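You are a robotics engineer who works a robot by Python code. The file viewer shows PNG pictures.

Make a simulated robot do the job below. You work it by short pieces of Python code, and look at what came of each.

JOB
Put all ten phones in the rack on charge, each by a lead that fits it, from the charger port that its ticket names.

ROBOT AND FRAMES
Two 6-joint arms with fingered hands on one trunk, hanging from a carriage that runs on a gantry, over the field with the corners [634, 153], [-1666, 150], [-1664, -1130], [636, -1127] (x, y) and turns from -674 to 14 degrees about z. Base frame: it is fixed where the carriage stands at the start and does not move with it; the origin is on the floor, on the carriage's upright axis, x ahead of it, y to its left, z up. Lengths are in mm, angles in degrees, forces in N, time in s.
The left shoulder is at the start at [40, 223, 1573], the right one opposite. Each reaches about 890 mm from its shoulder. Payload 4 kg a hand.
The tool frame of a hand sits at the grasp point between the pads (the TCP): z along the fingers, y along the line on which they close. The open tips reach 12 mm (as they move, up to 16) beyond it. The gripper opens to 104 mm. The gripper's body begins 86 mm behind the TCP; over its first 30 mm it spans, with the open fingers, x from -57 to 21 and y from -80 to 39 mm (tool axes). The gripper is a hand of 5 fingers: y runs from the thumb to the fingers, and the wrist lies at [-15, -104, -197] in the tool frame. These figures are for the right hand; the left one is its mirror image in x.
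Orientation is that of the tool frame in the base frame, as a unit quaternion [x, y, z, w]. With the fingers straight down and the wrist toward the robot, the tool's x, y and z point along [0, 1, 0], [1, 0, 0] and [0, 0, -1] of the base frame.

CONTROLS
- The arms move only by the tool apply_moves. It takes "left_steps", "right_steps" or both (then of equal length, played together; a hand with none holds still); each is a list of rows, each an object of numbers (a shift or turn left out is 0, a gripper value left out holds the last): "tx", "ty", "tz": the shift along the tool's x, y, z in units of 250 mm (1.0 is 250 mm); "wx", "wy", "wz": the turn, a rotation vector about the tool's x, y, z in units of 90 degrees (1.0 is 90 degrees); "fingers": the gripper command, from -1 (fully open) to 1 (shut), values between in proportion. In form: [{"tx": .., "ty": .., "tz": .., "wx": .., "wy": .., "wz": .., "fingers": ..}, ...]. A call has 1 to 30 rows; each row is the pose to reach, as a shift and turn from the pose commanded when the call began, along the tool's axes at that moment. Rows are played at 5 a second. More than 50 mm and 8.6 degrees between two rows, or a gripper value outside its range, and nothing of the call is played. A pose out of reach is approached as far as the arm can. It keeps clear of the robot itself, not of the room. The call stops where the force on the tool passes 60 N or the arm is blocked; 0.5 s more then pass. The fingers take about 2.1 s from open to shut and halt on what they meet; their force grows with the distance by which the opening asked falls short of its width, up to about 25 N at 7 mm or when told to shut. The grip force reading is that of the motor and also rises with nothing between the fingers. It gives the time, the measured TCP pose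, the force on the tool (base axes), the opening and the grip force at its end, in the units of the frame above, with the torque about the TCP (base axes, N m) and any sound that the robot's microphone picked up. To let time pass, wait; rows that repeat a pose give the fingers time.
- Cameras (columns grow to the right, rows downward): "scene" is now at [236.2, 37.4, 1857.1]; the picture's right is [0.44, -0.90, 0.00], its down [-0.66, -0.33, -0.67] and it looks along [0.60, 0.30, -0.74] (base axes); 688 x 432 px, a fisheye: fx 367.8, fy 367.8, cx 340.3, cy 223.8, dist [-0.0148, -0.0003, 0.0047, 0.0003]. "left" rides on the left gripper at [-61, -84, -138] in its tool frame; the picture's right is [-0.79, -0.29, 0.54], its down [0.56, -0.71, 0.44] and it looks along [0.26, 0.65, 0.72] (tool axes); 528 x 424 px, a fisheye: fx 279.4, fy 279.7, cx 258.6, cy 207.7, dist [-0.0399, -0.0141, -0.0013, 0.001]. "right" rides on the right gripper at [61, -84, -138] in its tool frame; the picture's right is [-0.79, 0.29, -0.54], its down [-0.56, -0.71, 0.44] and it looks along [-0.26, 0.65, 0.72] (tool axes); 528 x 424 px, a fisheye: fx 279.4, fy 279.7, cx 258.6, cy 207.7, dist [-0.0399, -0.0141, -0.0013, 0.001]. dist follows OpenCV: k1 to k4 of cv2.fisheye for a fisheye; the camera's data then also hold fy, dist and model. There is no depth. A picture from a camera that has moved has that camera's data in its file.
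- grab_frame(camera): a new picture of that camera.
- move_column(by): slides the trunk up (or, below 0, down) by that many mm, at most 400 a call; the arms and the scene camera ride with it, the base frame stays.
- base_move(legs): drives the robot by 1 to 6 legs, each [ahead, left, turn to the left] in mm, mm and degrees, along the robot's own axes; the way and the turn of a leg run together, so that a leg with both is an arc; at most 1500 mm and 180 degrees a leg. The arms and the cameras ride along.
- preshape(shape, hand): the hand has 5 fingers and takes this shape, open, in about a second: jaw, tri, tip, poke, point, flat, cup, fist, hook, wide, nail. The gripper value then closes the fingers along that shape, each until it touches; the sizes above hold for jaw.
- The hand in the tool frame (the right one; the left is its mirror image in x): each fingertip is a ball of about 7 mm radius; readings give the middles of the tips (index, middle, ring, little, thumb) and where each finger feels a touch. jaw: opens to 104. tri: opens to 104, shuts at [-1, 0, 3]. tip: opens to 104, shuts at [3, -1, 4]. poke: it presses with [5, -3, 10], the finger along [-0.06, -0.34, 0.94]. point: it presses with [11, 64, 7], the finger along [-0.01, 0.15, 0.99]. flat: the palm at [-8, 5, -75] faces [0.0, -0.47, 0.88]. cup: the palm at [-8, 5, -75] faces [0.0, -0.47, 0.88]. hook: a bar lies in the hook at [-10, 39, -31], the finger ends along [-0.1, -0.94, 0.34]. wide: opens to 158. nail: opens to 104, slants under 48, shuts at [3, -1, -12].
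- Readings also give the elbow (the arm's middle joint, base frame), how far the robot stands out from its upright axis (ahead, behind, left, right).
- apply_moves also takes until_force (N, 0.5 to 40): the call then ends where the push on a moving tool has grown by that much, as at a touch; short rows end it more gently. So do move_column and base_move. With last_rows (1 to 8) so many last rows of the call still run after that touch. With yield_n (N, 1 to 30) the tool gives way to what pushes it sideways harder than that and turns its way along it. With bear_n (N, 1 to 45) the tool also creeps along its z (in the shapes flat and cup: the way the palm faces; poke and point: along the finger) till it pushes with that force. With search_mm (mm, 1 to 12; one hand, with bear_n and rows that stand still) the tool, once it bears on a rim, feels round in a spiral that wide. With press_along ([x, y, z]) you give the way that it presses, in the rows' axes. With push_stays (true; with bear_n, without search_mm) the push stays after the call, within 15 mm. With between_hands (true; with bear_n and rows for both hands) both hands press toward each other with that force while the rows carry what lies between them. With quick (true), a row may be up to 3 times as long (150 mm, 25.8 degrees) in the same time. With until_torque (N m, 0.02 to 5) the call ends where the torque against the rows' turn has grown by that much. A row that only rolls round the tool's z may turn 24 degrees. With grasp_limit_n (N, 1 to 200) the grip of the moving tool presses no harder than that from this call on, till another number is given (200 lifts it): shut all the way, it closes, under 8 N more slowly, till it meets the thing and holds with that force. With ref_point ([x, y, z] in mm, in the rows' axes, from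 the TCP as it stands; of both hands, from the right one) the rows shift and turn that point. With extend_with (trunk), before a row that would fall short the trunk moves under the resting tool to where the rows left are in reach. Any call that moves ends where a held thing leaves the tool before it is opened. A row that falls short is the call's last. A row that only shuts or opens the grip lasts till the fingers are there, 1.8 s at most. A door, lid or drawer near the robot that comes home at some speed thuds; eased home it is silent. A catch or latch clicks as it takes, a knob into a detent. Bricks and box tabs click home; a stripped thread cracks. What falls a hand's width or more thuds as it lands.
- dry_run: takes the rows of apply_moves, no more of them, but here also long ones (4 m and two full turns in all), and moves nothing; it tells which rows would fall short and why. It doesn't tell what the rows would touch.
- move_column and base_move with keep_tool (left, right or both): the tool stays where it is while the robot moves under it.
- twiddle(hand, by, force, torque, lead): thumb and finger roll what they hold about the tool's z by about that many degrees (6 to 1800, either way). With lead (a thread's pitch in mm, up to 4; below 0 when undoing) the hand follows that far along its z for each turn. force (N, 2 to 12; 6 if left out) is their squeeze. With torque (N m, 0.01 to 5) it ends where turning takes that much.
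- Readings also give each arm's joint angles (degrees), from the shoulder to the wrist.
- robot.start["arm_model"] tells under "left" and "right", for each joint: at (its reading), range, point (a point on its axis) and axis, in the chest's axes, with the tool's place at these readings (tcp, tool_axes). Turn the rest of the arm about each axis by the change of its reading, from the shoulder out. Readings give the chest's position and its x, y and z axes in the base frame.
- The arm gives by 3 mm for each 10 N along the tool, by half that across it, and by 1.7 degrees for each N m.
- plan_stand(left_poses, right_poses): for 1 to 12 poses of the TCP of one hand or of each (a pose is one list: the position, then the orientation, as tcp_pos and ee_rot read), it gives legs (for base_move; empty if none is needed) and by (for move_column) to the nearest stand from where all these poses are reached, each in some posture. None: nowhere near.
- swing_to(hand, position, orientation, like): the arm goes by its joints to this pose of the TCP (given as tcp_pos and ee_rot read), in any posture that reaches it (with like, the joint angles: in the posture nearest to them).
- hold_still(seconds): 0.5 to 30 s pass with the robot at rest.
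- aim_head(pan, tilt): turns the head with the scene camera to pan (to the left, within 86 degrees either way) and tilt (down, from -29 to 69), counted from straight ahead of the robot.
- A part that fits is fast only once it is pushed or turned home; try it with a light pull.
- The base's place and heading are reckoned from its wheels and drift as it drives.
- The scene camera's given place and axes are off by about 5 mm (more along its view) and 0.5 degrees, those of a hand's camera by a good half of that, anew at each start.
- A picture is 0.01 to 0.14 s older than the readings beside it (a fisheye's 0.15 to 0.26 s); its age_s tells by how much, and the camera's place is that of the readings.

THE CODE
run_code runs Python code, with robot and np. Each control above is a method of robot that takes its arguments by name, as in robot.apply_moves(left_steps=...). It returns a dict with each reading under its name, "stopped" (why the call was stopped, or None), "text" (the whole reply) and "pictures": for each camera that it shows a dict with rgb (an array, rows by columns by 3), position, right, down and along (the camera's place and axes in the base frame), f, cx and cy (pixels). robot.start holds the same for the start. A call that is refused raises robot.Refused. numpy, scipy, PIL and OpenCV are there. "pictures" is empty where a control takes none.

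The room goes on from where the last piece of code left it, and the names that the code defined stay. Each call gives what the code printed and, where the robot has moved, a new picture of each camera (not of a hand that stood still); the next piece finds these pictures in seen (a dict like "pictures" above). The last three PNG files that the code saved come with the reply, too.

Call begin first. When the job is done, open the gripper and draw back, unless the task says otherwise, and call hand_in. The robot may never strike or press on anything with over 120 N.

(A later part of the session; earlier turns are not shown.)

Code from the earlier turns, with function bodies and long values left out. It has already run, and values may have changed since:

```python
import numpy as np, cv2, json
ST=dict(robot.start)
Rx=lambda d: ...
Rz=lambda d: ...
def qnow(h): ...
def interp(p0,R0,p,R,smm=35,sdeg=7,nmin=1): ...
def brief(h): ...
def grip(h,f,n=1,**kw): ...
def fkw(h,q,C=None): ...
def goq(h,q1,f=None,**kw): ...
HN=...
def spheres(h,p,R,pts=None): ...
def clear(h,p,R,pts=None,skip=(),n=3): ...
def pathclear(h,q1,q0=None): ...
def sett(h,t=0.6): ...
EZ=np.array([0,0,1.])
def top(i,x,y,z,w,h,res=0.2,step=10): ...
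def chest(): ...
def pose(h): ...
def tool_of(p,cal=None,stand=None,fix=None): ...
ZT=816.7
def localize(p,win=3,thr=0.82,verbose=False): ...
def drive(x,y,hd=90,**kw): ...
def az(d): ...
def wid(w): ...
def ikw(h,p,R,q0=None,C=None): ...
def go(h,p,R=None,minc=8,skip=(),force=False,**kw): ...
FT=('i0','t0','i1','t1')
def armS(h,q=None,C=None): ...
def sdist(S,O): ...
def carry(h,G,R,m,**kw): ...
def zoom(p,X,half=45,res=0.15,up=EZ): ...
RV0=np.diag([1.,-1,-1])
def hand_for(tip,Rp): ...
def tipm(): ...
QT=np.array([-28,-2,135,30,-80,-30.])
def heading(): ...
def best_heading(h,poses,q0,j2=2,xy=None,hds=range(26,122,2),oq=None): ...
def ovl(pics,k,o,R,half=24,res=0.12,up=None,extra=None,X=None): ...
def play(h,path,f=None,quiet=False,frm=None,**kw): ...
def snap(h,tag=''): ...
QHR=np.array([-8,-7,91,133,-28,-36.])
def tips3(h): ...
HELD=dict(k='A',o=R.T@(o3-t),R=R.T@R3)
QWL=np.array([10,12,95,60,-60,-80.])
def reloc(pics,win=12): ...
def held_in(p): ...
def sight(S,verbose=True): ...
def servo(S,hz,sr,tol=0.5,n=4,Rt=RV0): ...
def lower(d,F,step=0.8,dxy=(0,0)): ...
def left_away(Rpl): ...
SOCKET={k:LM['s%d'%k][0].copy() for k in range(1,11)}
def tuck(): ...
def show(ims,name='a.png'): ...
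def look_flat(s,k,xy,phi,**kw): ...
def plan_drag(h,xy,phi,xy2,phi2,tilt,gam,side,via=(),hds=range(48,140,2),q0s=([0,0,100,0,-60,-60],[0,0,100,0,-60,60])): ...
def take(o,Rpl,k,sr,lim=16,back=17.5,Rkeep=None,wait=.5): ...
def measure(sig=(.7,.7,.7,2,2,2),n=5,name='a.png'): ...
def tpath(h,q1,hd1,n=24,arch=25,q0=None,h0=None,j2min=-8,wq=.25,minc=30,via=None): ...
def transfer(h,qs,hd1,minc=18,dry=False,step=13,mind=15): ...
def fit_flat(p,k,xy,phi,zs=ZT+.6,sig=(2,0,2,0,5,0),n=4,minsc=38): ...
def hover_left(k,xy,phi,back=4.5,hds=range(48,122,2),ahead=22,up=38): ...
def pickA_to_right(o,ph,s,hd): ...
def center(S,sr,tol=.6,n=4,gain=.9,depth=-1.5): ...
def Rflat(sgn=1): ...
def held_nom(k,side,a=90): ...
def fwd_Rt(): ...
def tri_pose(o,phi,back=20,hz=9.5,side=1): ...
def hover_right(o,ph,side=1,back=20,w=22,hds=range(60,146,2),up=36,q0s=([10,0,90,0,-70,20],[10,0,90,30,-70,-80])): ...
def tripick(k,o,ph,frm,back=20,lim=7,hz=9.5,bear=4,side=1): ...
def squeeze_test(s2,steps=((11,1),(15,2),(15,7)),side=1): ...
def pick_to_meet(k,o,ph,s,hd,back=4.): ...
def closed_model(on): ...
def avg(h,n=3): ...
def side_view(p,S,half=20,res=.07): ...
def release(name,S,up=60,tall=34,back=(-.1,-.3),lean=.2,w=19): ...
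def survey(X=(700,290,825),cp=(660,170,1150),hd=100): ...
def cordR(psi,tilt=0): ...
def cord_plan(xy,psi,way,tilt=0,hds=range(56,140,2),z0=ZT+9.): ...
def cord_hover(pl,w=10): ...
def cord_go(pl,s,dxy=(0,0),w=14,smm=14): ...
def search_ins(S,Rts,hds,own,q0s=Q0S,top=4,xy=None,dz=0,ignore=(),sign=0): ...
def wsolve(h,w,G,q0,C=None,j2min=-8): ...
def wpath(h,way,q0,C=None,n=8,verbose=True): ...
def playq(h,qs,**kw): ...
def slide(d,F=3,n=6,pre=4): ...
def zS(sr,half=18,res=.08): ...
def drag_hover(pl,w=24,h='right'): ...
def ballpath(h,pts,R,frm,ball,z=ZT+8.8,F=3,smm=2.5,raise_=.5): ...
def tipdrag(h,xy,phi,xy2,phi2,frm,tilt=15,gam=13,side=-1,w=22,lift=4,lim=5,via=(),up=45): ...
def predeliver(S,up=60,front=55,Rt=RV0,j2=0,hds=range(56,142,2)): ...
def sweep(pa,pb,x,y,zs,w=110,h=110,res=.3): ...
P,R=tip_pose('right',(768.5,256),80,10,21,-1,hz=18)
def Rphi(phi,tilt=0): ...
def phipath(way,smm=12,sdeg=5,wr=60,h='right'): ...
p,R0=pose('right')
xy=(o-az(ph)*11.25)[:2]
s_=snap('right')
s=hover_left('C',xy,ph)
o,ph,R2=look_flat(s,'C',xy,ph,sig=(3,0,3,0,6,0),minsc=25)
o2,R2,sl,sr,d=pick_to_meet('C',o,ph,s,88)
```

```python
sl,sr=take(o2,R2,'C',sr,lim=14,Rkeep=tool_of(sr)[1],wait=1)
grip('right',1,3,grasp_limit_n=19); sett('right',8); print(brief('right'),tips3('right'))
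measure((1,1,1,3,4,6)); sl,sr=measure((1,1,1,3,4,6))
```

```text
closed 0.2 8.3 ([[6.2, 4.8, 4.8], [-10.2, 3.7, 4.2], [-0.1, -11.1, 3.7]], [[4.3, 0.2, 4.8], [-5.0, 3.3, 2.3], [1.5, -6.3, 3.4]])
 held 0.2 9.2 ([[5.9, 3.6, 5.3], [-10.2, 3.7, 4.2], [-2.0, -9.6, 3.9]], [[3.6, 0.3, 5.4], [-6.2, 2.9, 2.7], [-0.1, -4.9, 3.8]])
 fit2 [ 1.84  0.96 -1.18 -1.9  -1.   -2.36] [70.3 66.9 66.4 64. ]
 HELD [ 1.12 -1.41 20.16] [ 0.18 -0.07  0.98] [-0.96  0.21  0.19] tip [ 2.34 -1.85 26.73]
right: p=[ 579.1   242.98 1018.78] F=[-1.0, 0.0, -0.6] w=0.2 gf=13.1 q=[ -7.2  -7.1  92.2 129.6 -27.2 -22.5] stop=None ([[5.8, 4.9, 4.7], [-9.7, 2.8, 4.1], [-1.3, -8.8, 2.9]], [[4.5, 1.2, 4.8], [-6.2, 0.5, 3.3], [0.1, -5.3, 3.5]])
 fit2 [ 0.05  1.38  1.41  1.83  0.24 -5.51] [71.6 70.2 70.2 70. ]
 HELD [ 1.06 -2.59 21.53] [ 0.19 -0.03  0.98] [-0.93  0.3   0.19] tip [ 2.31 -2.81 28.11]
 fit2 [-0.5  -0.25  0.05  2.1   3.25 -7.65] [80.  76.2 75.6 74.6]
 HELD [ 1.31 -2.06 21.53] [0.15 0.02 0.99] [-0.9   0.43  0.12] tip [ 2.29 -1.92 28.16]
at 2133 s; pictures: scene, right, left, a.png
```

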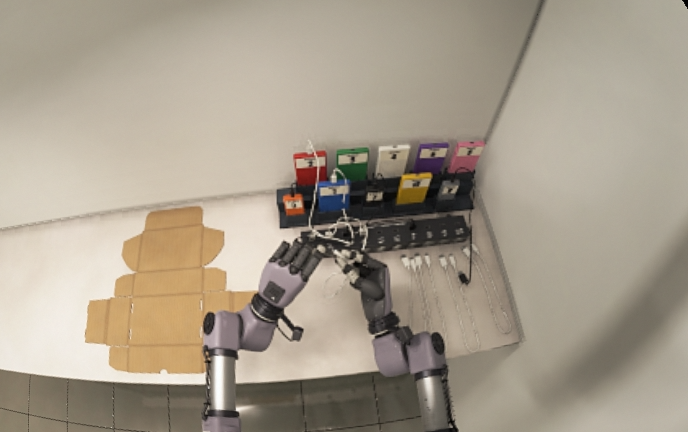

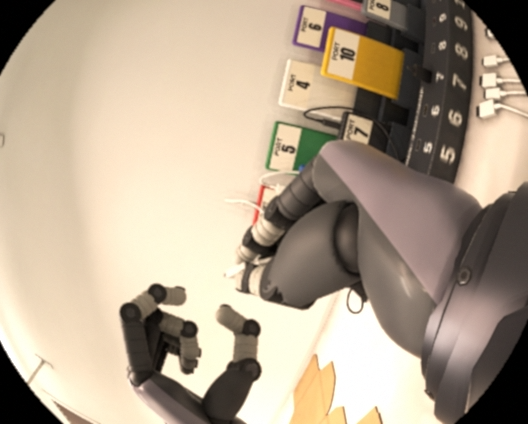

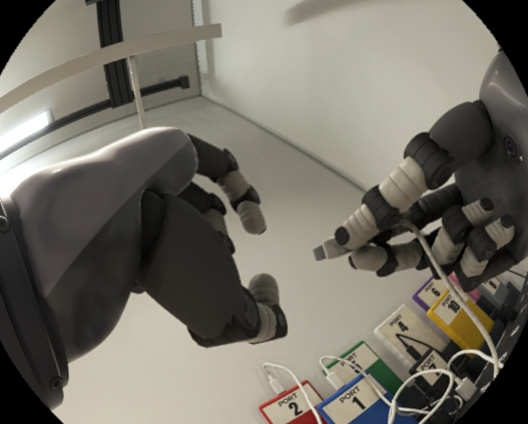

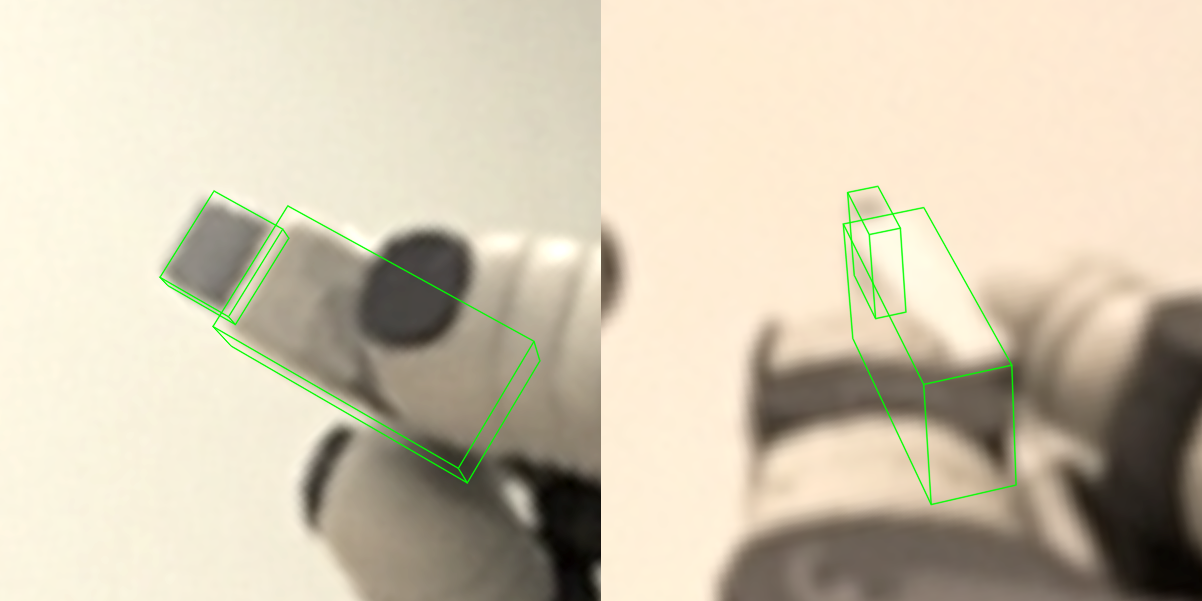

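```python
def touches(n=8,dt=.7):
    T=[]
    for i in range(n):
        sett('right',dt); t=ST['right_touch']; T.append([t[0],t[1],t[4]])
    T=np.array(T,float); F=np.array(ST['right_fingertips'])[[0,1,4]]; print(' contacts',T.mean(0).round(1).tolist(),'tips',F.tolist(),'gf',ST['right_grip_force']); return T.mean(0),F
T,F=touches(); nrm=T-F; print(np.degrees(np.arctan2(nrm[:,0],nrm[:,1])))
sl,sr=measure((1,1,1,3,4,6))
```

```text
contacts [[4.0, 1.1, 5.0], [-6.2, 1.1, 2.7], [0.2, -5.1, 3.1]] tips [[5.8, 4.9, 4.7], [-9.7, 2.8, 4.1], [-1.3, -8.8, 2.9]] gf 13.4
[-154.88  116.57   22.17]
 fit2 [-0.08 -0.14 -0.04  0.34  0.17 -1.96] [78.6 78.5 77.8 77.8]
 HELD [ 1.43 -1.91 21.48] [0.15 0.03 0.99] [-0.88  0.46  0.12] tip [ 2.42 -1.73 28.1 ]
at 2139 s; pictures: scene, a.png
```

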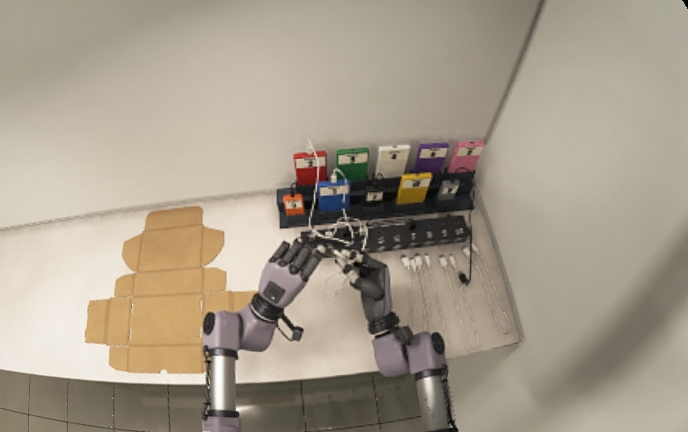

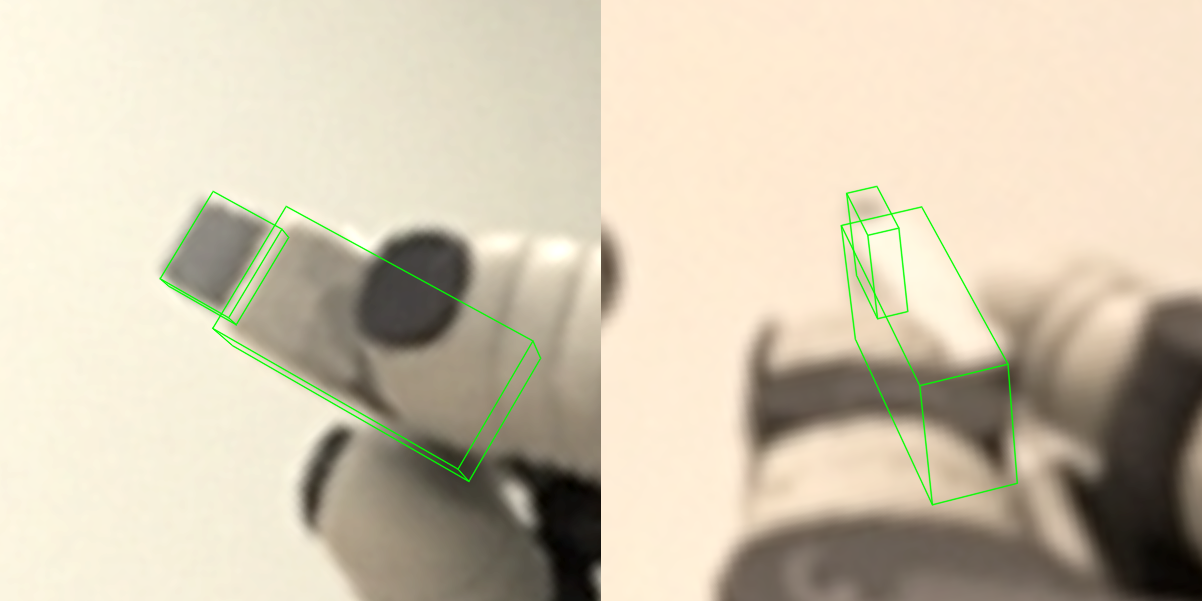

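```python
HELD['R']=HELD['R']@Rz(2.); print(HELD['R'][:,0])
closed_model(True); S=SOCKET[4].copy(); pn,Rn=hand_for(S-[0,0,6],RV0); print(Rn.round(2),clear('right',pn,Rn,skip=FT,n=4))
sp=spheres('right',pn,Rn,None); print(sorted([(round(551-x[1]-x[3]),n) for x,n in zip(sp,HN)])[:6])
print(best_heading('right',[(pn,Rn),(pn+[0,-70,50],Rn)],[10,0,80,0,-60,0],j2=0,hds=range(56,142,2)))
```

```text
[-0.9   0.43  0.12]
[[-0.9   0.43  0.12]
 [ 0.42  0.9  -0.09]
 [-0.15 -0.03 -0.99]] [(-5, 'back', 'i3'), (49, 'backrow', 'm'), (102, 'B7', 't2'), (107, 'ph10', 't2')]
[(-5, 'i3'), (2, 'i2'), (2, 'mk'), (4, 'm'), (10, 'palm'), (13, 'i1')]
(np.float64(4.000000000000002), 102, array([ 45.,   0.,  71., -26., -90.,  28.]))
at 2139 s; pictures: none, as the robot has not moved
```

```python
H1={k:(v.copy() if hasattr(v,'copy') else v) for k,v in HELD.items()}
for x in(720,815,840):
    pn,Rn=hand_for([x,326,853.5],RV0); print(x,clear('right',pn+[0,14,0],Rn,skip=FT,n=3),best_heading('right',[(pn,Rn),(pn+[0,-20,60],Rn)],[10,0,80,0,-60,0],j2=0,hds=range(80,142,2)))
for dp in(0,5,8,12):
    piv=H1['o']-H1['R'][:,2]*17.5; best=None
    for sg in(1,-1):
        Rr=H1['R']@Rx(sg*dp); HELD.update(R=Rr,o=piv+Rr[:,2]*17.5); pn,Rn=hand_for(S-[0,0,6],RV0); print(sg*dp,Rr[:,2].round(2),clear('right',pn,Rn,skip=FT,n=1))
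HELD.update(H1)
```

```text
720 [(22, 'A7', 'r'), (46, 'chg', 'm'), (59, 'A4', 'i2')] (np.float64(4.481791170641233), 108, array([ 10.,   2.,  97., -27., -85.,  37.]))
815 [(32, 'A7', 'i2'), (46, 'chg', 'm'), (56, 'ph10', 'i3')] (np.float64(3.999999999999999), 96, array([ 17.,   1.,  89., -23., -79.,  27.]))
840 [(46, 'chg', 'm'), (53, 'A7', 'i2'), (57, 'ph10', 'i3')] (np.float64(4.342771163566589), 92, array([ 20.,  -0.,  85., -23., -76.,  24.]))
0 [0.15 0.03 0.99] [(-5, 'back', 'i3')]
0 [0.15 0.03 0.99] [(-5, 'back', 'i3')]
5 [0.18 0.11 0.98] [(-12, 'back', 'i3')]
-5 [ 0.11 -0.05  0.99] [(2, 'back', 'i3')]
8 [0.2  0.15 0.97] [(-13, 'back', 'i3')]
-8 [ 0.09 -0.1   0.99] [(7, 'back', 'i3')]
12 [0.23 0.21 0.95] [(-17, 'back', 'mk')]
-12 [ 0.06 -0.16  0.99] [(10, 'back', 'i2')]
at 2139 s; pictures: none, as the robot has not moved
```

```python
left_away(R2)
E=np.array([815,328,853.8]); pn,Rn=hand_for(E,RV0); hd=96; C=(chest()[0],Rz(hd)); q,e=ikw('right',pn+[0,-15,70],Rn,[17,1,89,-23,-79,27],C)
transfer('right',tpath('right',q,hd,arch=0),hd); sett('right',.6); sr=snap('right'); reloc([sr])
carry('right',E+[0,-2,12],Rn,tipm(),minc=10); sr,e=sight(E); sr=servo(E,0,sr,tol=.7,n=2); print(tips3('right'))
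ims=[ovl([sr],'C',*held_in(sr),16,.08)]
for dy in(6.5,2.5,2):
    p,R0=pose('right'); play('right',interp(p,R0,p+[0,dy,0],R0,smm=1.3),until_force=6); sr,e=sight(E); print(ST['right_contact_force'],tips3('right')); ims.append(ovl([sr],'C',*held_in(sr),16,.08))
show(ims)
```

```text
plan [[733, 270, 984], [657, 293, 984], [815, 316, 952]] (52, 'table', 'wrist') 212 j2 -7
stand [ 0.14 -0.86  0.08] n [12] rms 0.4
 tip-socket [-0.2  -2.85 11.7 ] tilt [ 0.14  0.32 -0.3 ]
 tip-socket [0.09 0.42 0.18] tilt [ 0.1  -0.19  0.2 ]
([[5.8, 4.9, 4.7], [-9.9, 2.1, 2.7], [-2.7, -8.2, 3.0]], [[4.3, 0.6, 4.8], [-6.3, -0.9, 3.0], [0.0, -3.5, 3.0]])
 tip-socket [-0.29  7.74  0.66] tilt [ 0.1  -0.17  0.2 ]
[0.0, 0.2, 0.1] ([[5.8, 4.9, 4.7], [-9.9, 2.1, 2.7], [-2.7, -8.2, 3.0]], [[4.8, 1.0, 4.5], [-5.6, -1.6, 3.3], [-1.0, -3.4, 3.8]])
 tip-socket [-0.26  9.97  0.38] tilt [ 0.1  -0.16  0.21]
[0.7, -1.6, 0.9] ([[5.8, 4.9, 4.7], [-9.7, 0.0, 3.0], [-2.7, -8.2, 3.0]], [[4.4, 1.3, 3.9], [-6.4, -1.1, 3.4], [-1.8, -3.6, 4.1]])
 tip-socket [-0.21 10.91  0.24] tilt [ 0.01 -0.2   0.18]
[0.3, -2.6, 0.6] ([[5.9, 4.2, 5.4], [-9.6, 1.9, 2.2], [-3.4, -8.3, 2.8]], [[3.6, 0.7, 2.2], [-5.8, -1.3, 4.4], [-2.8, -3.8, 3.5]])
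at 2159 s; pictures: scene, right, left, a.png
```

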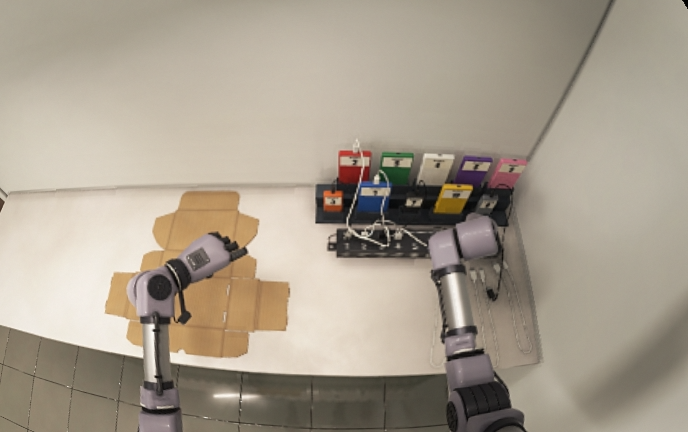

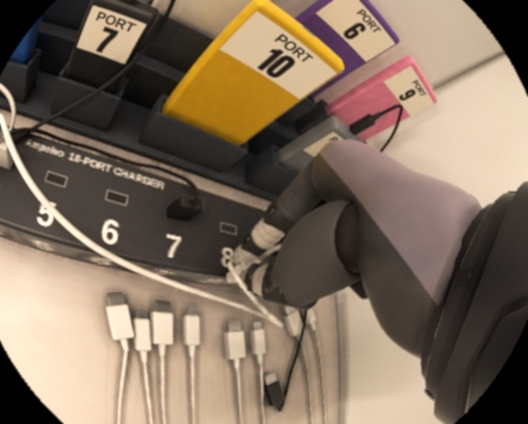

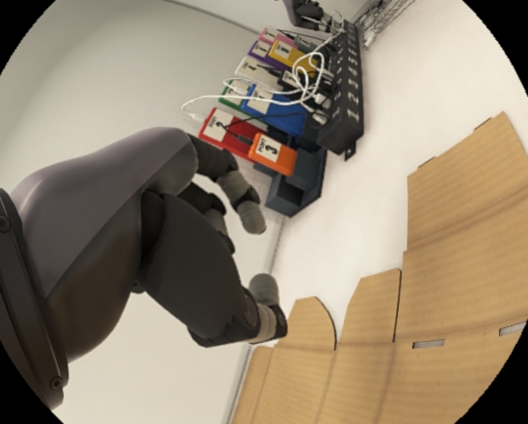

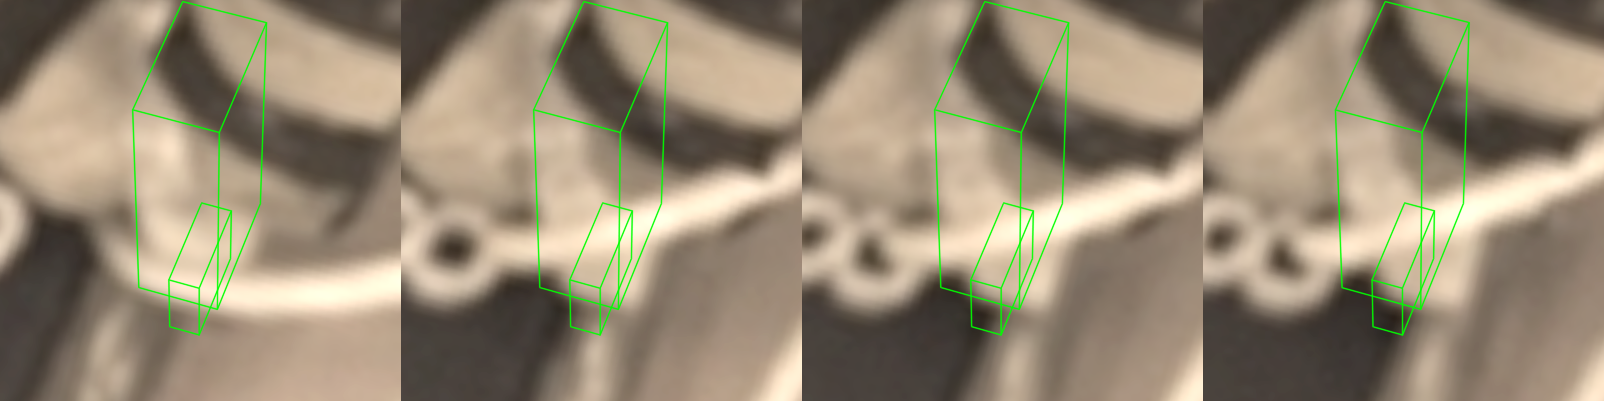

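```python
p,R0=pose('right'); play('right',[(p+d,R0) for d in([0,-5,0],[0,-12,4],[0,-16,20],[-5,-20,45],[-10,-25,70])])
def remeasure(hd=88,sig=(1.5,1.5,1,5,5,6),n=2):
    transfer('right',tpath('right',QHR,hd,arch=10,j2min=-10),hd)
    qm=np.array([4,-8,80,128,-57,-148.]); pL,RL,_=fkw('left',qm); t,R=pose('right'); qL,e=ikw('left',pL+R@np.array([10,-18,42.]),RL,qm)
    dd=min(sdist(armS('left',qnow('left')+(qL-qnow('left'))*t),armS('right')).min() for t in np.linspace(0,1,12)); print(np.round(qL),pathclear('left',qL),dd)
    assert dd>15
    goq('left',qL); sett('left',.6); sl=snap('left'); sr=snap('right'); reloc([sl,sr]); touches(5,.5)
    for i in range(n): sl,sr=measure(sig)
    return sl,sr
piv=H1['o']-H1['R'][:,2]*17.5; Rr=H1['R']@Rx(-8); HELD.update(R=Rr,o=piv+Rr[:,2]*17.5+[-.5,-.5,0])
sl,sr=remeasure()
```

```text
plan [[651, 291, 989], [724, 269, 989], [573, 238, 1008]] (45, 'table', 'wrist') 206 j2 -7
[   3.   -3.   87.  129.  -54. -142.] (76, 'table', 'wrist') 40.16443601003924
stand [-0.43 -0.16  0.15] n [4, 8] rms 0.37
 contacts [[4.2, 0.8, 4.1], [-7.2, -1.1, 3.2], [-3.0, -3.1, 3.0]] tips [[6.3, 3.0, 3.7], [-9.6, 1.9, 2.2], [-4.7, -7.5, 2.9]] gf 18.7
 fit2 [ 0.47 -0.16 -0.61 -0.59  0.8   4.07] [69.  64.1 63.9 58.8]
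 HELD [-0.66 -4.25 20.99] [ 0.07 -0.1   0.99] [-0.93  0.36  0.1 ] tip [-0.19 -4.93 27.63]
 fit2 [-0.74  0.16  0.04  1.82  4.07 -6.06] [73.  72.  68.2 68.2]
 HELD [-0.44 -4.2  20.99] [ 0.02 -0.04  1.  ] [-0.88  0.46  0.04] tip [-0.31 -4.5  27.68]
at 2174 s; pictures: scene, right, left, a.png
```

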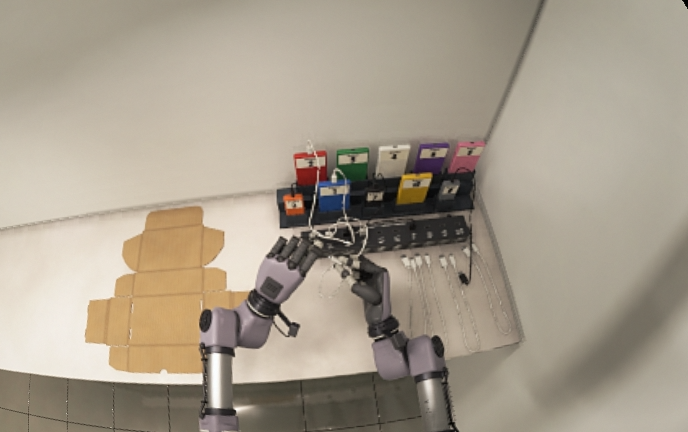

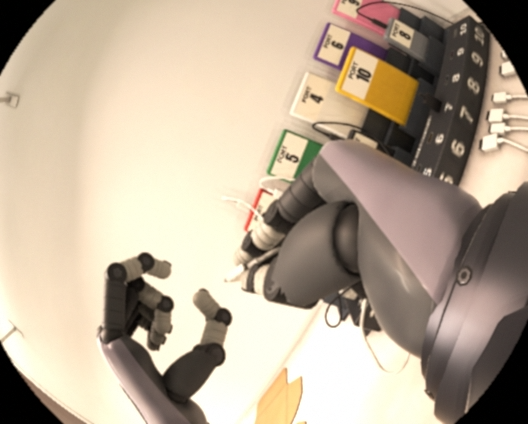

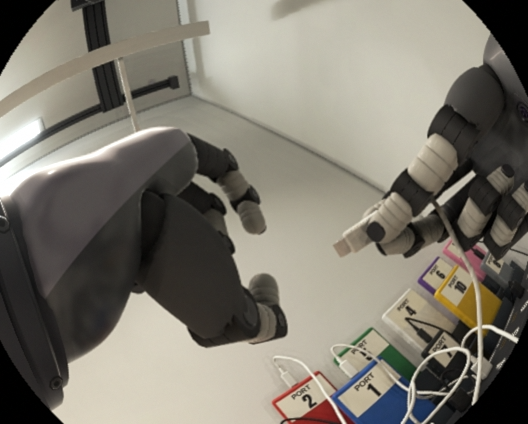

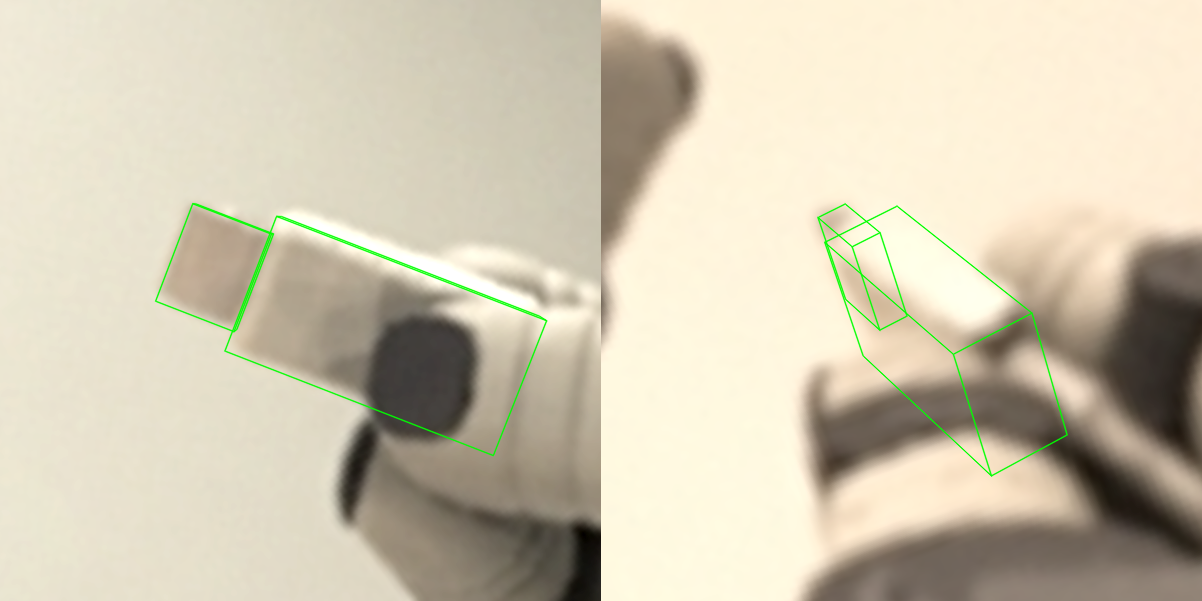

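```python
HELD['R']=HELD['R']@Rz(-10.)
goq('left',QWL) if pathclear('left',QWL)[0]>20 else print('no')
closed_model(False); res=[]
for a in(130,150,170):
  for el in(40,55):
    z=az(a)*np.cos(np.radians(el))-EZ*np.sin(np.radians(el))
    for sg in(1,-1):
        x=az(a+90)*sg; Rp=np.array([x,np.cross(z,x),z]).T; pn,Rn=hand_for([545,235,ZT+3],Rp)
        for q0 in([0,0,100,40,-50,-40],[0,0,90,120,-30,-40]):
            b=best_heading('right',[(pn,Rn),(pn+[0,0,70],Rn)],q0,j2=2,hds=range(84,130,4))
            if b: print(a,el,sg,b,clear('right',pn,Rn,skip=FT,n=1)); break
```

```text
130 40 1 (np.float64(44.622769174057865), 120, array([ -11.,   20.,  121.,   44.,  -90., -149.])) [(8, 'table', 'i2')]
130 40 -1 (np.float64(15.71736913745227), 128, array([-38.,  14., 119.,  99.,  29., -57.])) [(3, 'table', 'wrist')]
130 55 1 (np.float64(59.20724068931924), 124, array([  -5.,   23.,  118.,   49., -105., -137.])) [(29, 'table', 'i2')]
130 55 -1 (np.float64(19.126851569411283), 128, array([-34.,   9., 106., -73., -25., 111.])) [(29, 'table', 't2')]
150 40 -1 (np.float64(4.424169409867201), 100, array([-14.,   1., 105.,  73., -27., -45.])) [(3, 'table', 'wrist')]
150 55 -1 (np.float64(8.212184143732507), 112, array([-20.,   2., 115.,  27., -27.,  -5.])) [(29, 'table', 't2')]
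170 40 -1 (np.float64(2.973057364153863), 92, array([  2.,   3.,  90.,  83., -55., -55.])) [(3, 'table', 'wrist')]
170 55 -1 (np.float64(5.303205737134781), 100, array([ -4.,   4., 105.,  58., -53., -37.])) [(29, 'table', 't2')]
at 2176 s; pictures: scene, left
```

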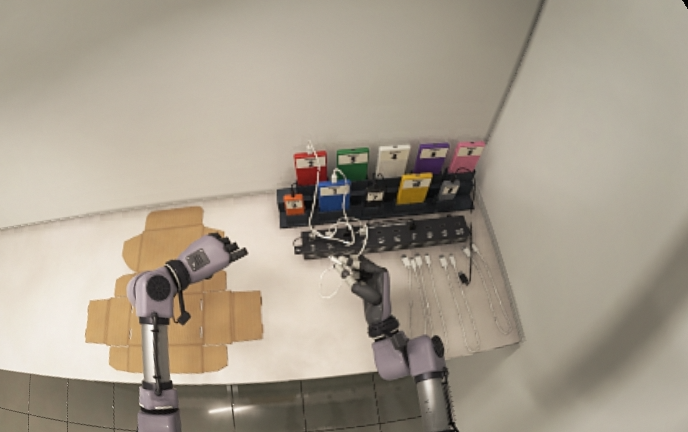

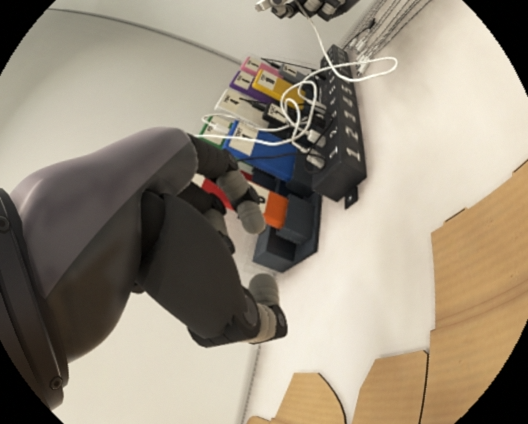

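```python
a=162; el=55; z=az(a)*np.cos(np.radians(el))-EZ*np.sin(np.radians(el)); x=-az(a+90); Rp=np.array([x,np.cross(z,x),z]).T; pn,Rn=hand_for([535,235,ZT+3],Rp)
b=best_heading('right',[(pn,Rn),(pn+[0,0,70],Rn)],[0,0,100,40,-50,-40],j2=2,hds=range(84,130,2)); print(b)
q,e=ikw('right',pn+[0,0,60],Rn,b[2],(chest()[0],Rz(b[1]))); transfer('right',tpath('right',q,b[1],arch=0),b[1]); sett('right',.5); s=snap('right'); reloc([s,snap('left')]); print(tips3('right'))
t,R=tool_of(s); play('right',interp(t,R,pn+[0,0,6],Rn,smm=10),frm=(t,R)); lower(12,1.6,step=1.2)
grip('right',wid(26),3); p,R0=pose('right'); play('right',[(p-R0[:,2]*d+[0,0,d*.3],R0) for d in(8,20,35,55)]); sett('right',1); s=snap('right'); localize(s,3)
show([top(s,580,230,ZT+3,240,220,.33,20)])
```

```text
(np.float64(1.7273910958224796), 104, array([-10.,   2., 110.,  48., -44., -28.]))
 plan [[602, 234, 983], [531, 240, 983], [589, 231, 930], [519, 235, 930], [548, 232, 904]] (45, 'table', 'wrist') 192 j2 -7
stand [-1.63 -0.3   0.15] n [1, 2] rms 0.18
([[6.3, 3.0, 3.7], [-9.6, 1.9, 2.2], [-4.7, -7.5, 2.9]], [[5.2, 1.0, 4.0], [-5.8, -0.6, 2.8], [-3.1, -2.5, 3.6]])
 lower [-1.29 -0.15 -8.39] F [0.4, 0.8, 0.1] ['stopped in row 10 (right hand): the force on the tool changed by as much as was asked; the'] {}
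at 2193 s; pictures: scene, right, left, a.png
```

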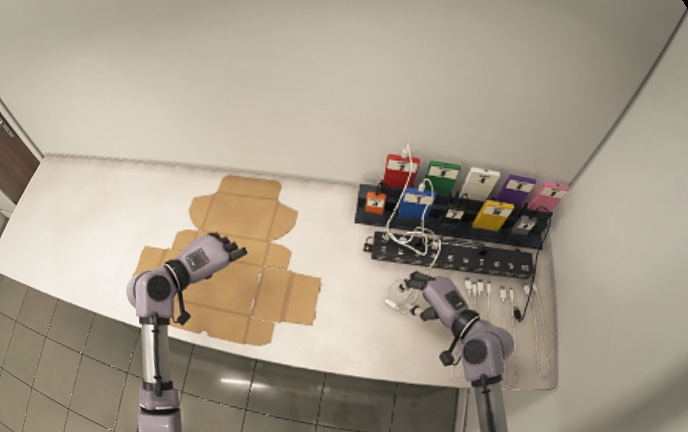

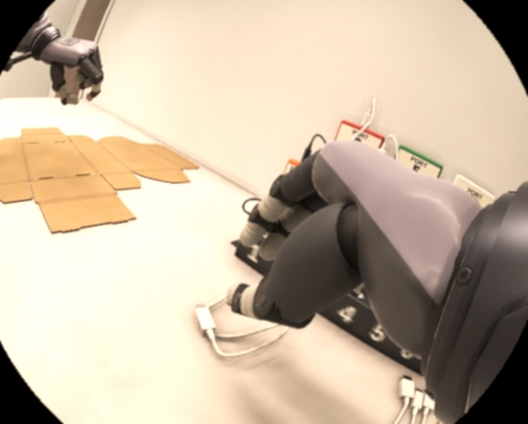

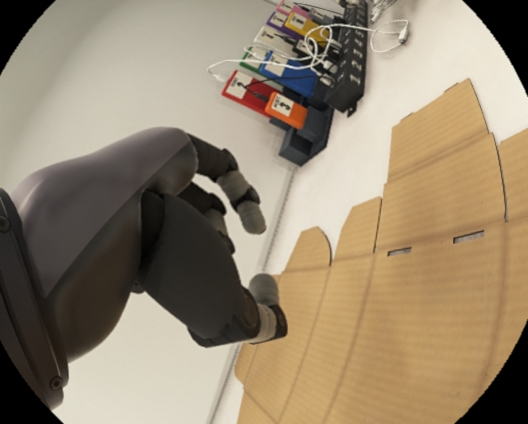

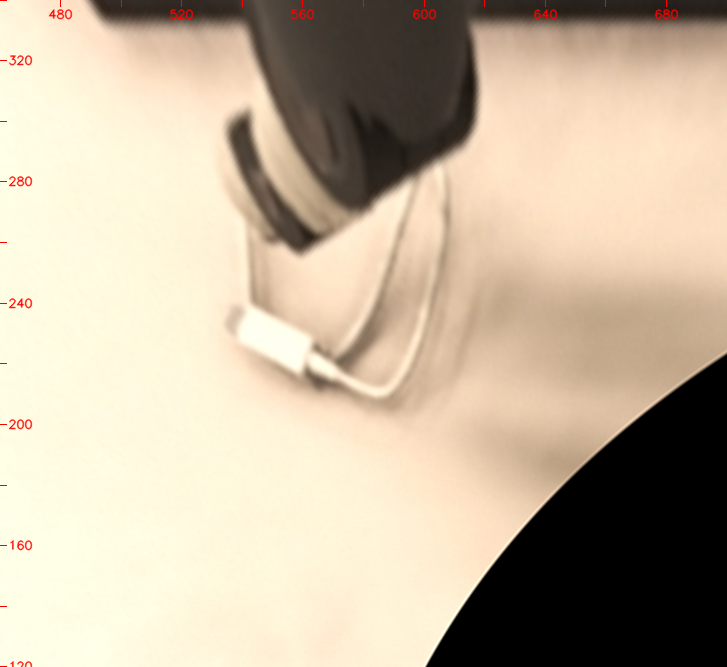

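```python
p,R=pose('right'); go('right',p+[15,-15,50],R)
s=survey(X=(570,260,820),cp=(540,130,1090),hd=116)
show([top(s,580,260,ZT+3,180,180,.22,20)])
```

```text
look right q [ -5.  -6. 122. -12. -79.  -2.] tcp [579. 239. 960.] cam [ 541.  131. 1090.] pix [179. 276.] [(123, 'chg', 'i0')]
 plan [[638, 213, 972], [535, 228, 972], [579, 239, 960]] (103, 'table', 't0') 349 j2 -6
stand [-1.66 -0.03  0.11] n [7] rms 0.43
at 2201 s; pictures: scene, right, left, a.png
```

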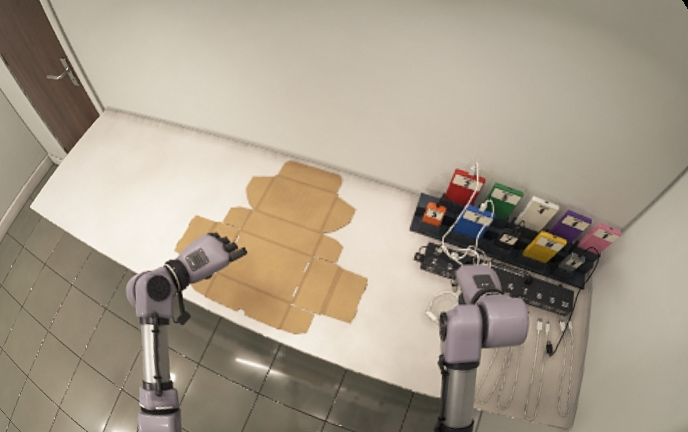

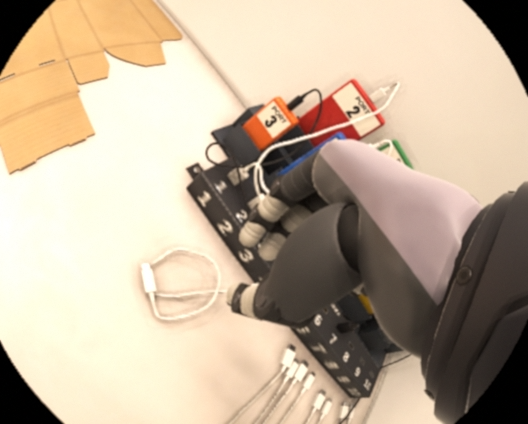

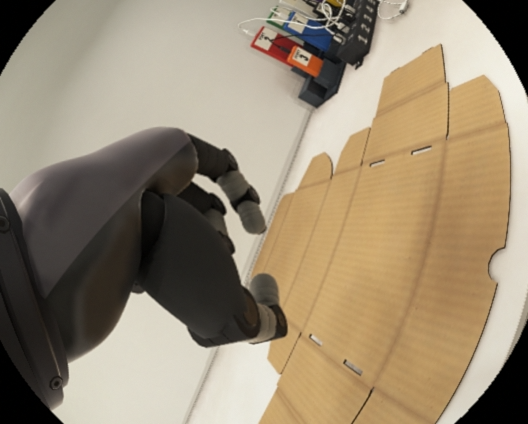

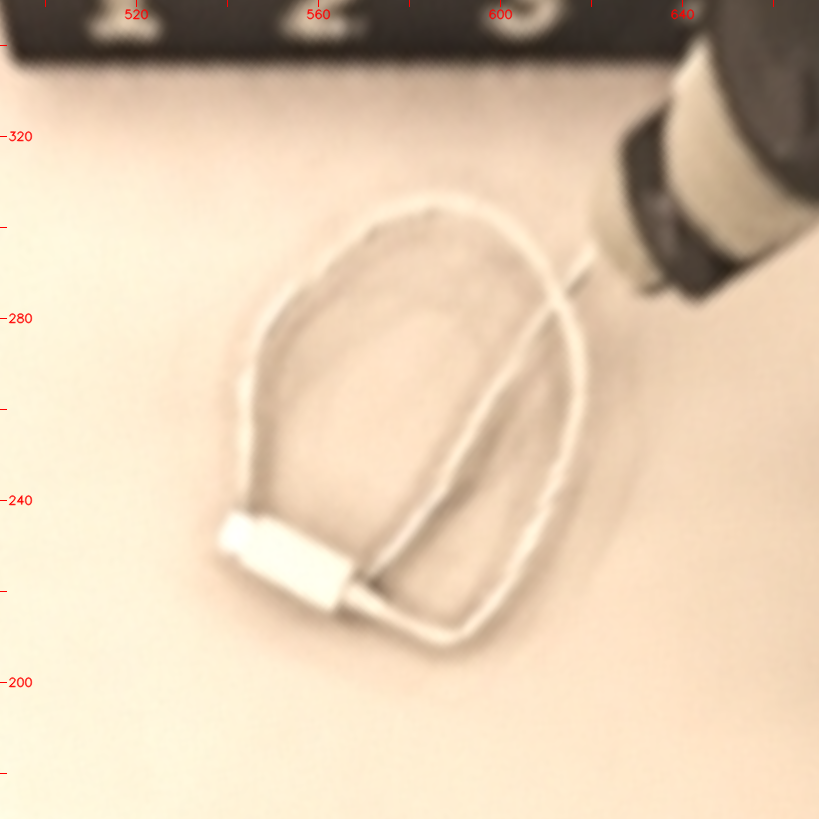

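```python
o,ph,R2=fit_flat(s,'C',(555,226),153,zs=ZT+3.3,sig=(3,0,3,0,6,0),minsc=10); xy=(o-az(ph)*11.25)[:2]
print(pathclear('right',QT)); tuck()
pl=plan_drag('left',xy,ph,(500,180),150,0,15,-1,via=[(548,218,6),(510,188,4)],hds=range(48,100,2))
s=drag_hover(pl,20,'left'); o,ph,R2=look_flat(s,'C',xy,ph,zs=ZT+3.3,sig=(3,0,3,0,6,0),minsc=15)
```

```text
flat C [545.25 229.61 823.35] 152.4 [ 1.33 -0.92 -0.63] [47.7 47.7 47.7 47.7]
(80, 'table', 't0')
 drag plan (np.float64(50.236472674049345), 48, array([-27.,   0., 122., -18., -62.,  31.])) [-14.  -3. 112. -21. -65.  31.] {'E': np.float64(0.2), 'j2': -3, 'mg': 20, 'cl': (42, 'table', 'm'), 'q': array([-27.,   0., 113., -20., -54.,  34.])}
 plan [[79, 95, 934], [252, 236, 934], [229, 148, 923], [412, 227, 923], [380, 198, 894], [570, 216, 894], [552, 226, 875]] (46, 'table', 'i0') 289 j2 -3
stand [ 1.64 -1.57 -0.05] n [7] rms 0.56
 flat C [544.03 229.73 823.35] 151.8 [ 0.57  1.13 -0.54] [67.  66.5 65.1 63.8]
at 2219 s; pictures: scene, right, left, a.png
```

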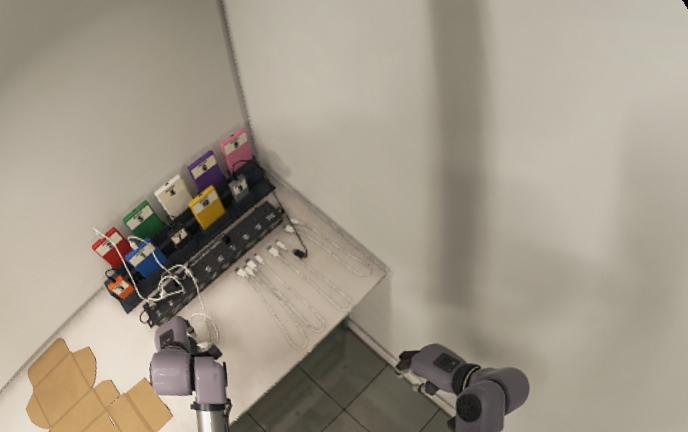

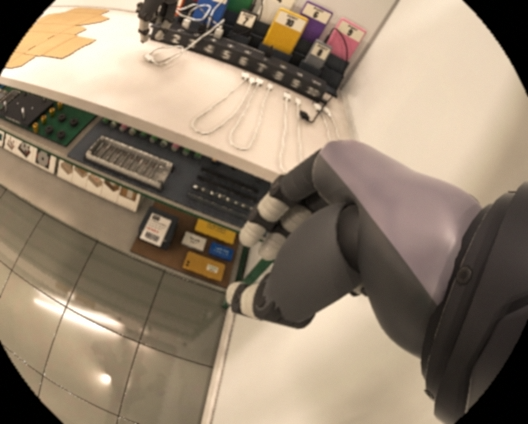

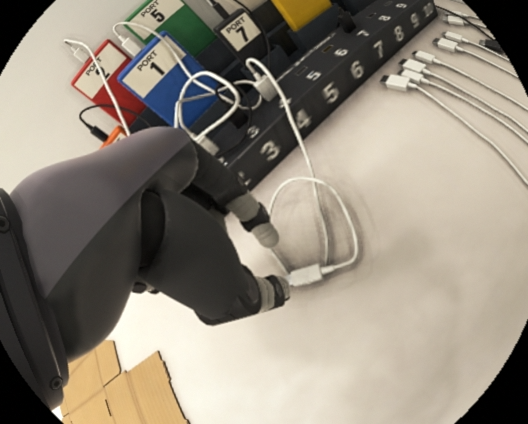

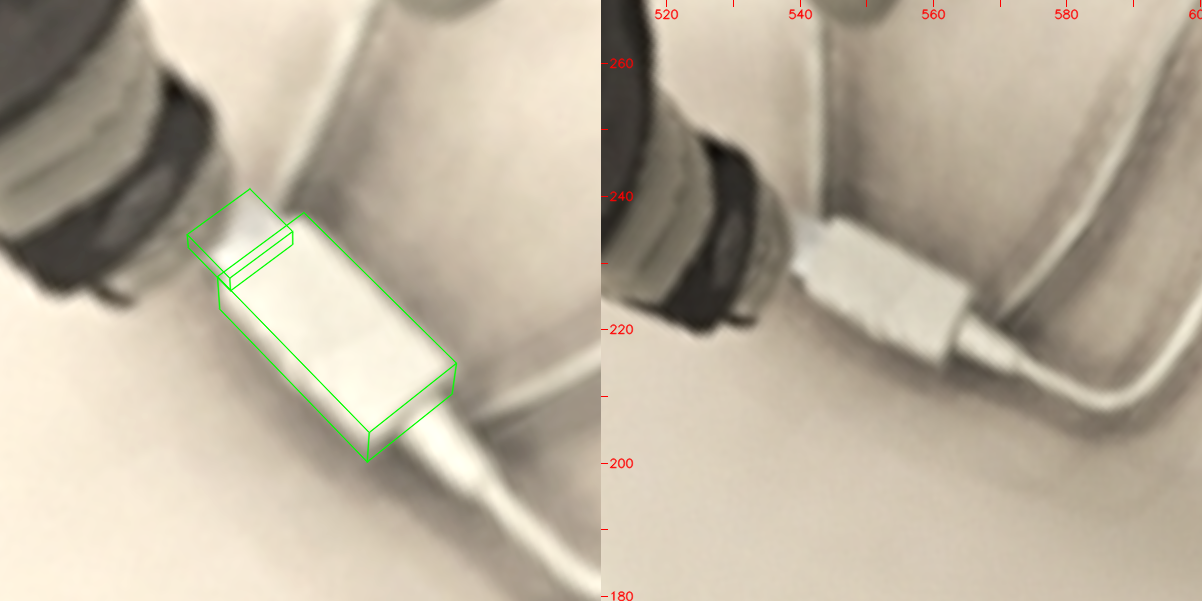

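```python
xy=(o-az(ph)*12)[:2]
s1=tipdrag('left',xy,ph,(495,180),150,tool_of(s),tilt=0,gam=15,side=-1,w=20,lift=4,via=[(548,216,6),(505,186,4)])
sett('left',1); s=snap('left'); localize(s,3); show([zoom(s1,tool_of(s1)[0],35,.14)[0],top(s,530,210,ZT+4,150,150,.3,20)])
```

```text
down [0.77 1.29 0.63] True [None, None, None, None, [-3.9, -21.1, 12.0]]
 shut 5.5 5.2 ([[-6.4, 9.1, 3.9], [-0.4, -10.0, 3.2]], [[-3.9, 3.8, 4.3], [-1.6, -8.0, 3.6]])
 at 5.5 [0.5, 0.1, -1.3] [[-4.9, 5.2, 4.3], [-1.1, -6.7, 3.1]]
at 2231 s; pictures: scene, left, a.png
```

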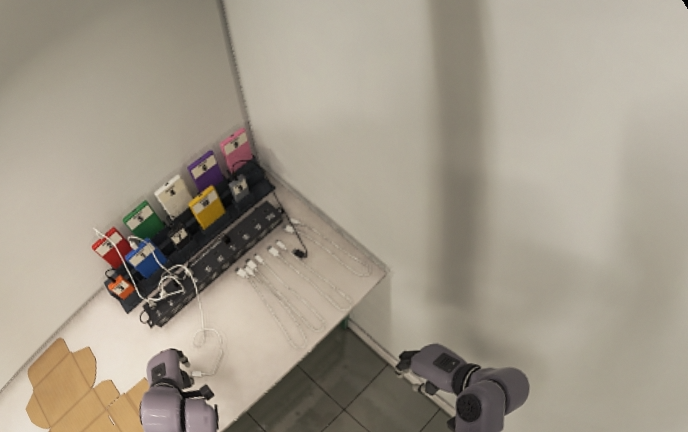

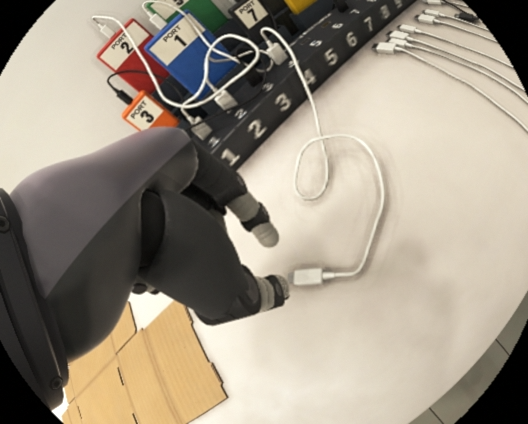

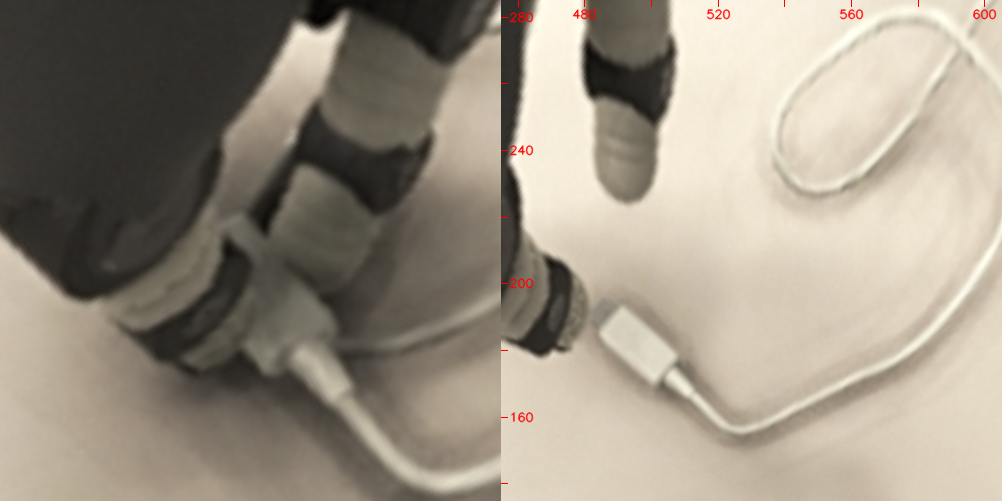

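```python
o,ph,R2=fit_flat(s,'C',(496,181),137,sig=(3,0,3,0,6,0),minsc=15); xy=(o-az(ph)*11.25)[:2]
s=hover_left('C',xy,ph); o,ph,R2=look_flat(s,'C',xy,ph,sig=(3,0,3,0,6,0),minsc=25)
```

```text
flat C [488.31 187.86 820.65] 138.8 [-0.12 -0.94  1.79] [59.2 59.2 58.8 33.4]
 heading (np.float64(7.045978066715785), 56, array([-21.,   5., 115.,  -1., -57.,  10.])) [(18, 'table', 'm'), (98, 'chg', 'l'), (135, 'A1', 'l')] [(20, 'table', 'i0'), (94, 'chg', 'r'), (122, 'A1', 'i2')]
 plan [[513, 195, 906], [453, 190, 906], [472, 202, 894]] (49, 'table', 'i0') 305 j2 1
stand [ 2.07 -0.89  0.01] n [6, 5] rms 0.51
 flat C [488.38 188.11 820.65] 138.5 [-0.17  0.11 -0.31] [72.4 72.4 72.4 72.4]
at 2242 s; pictures: scene, right, left, a.png
```

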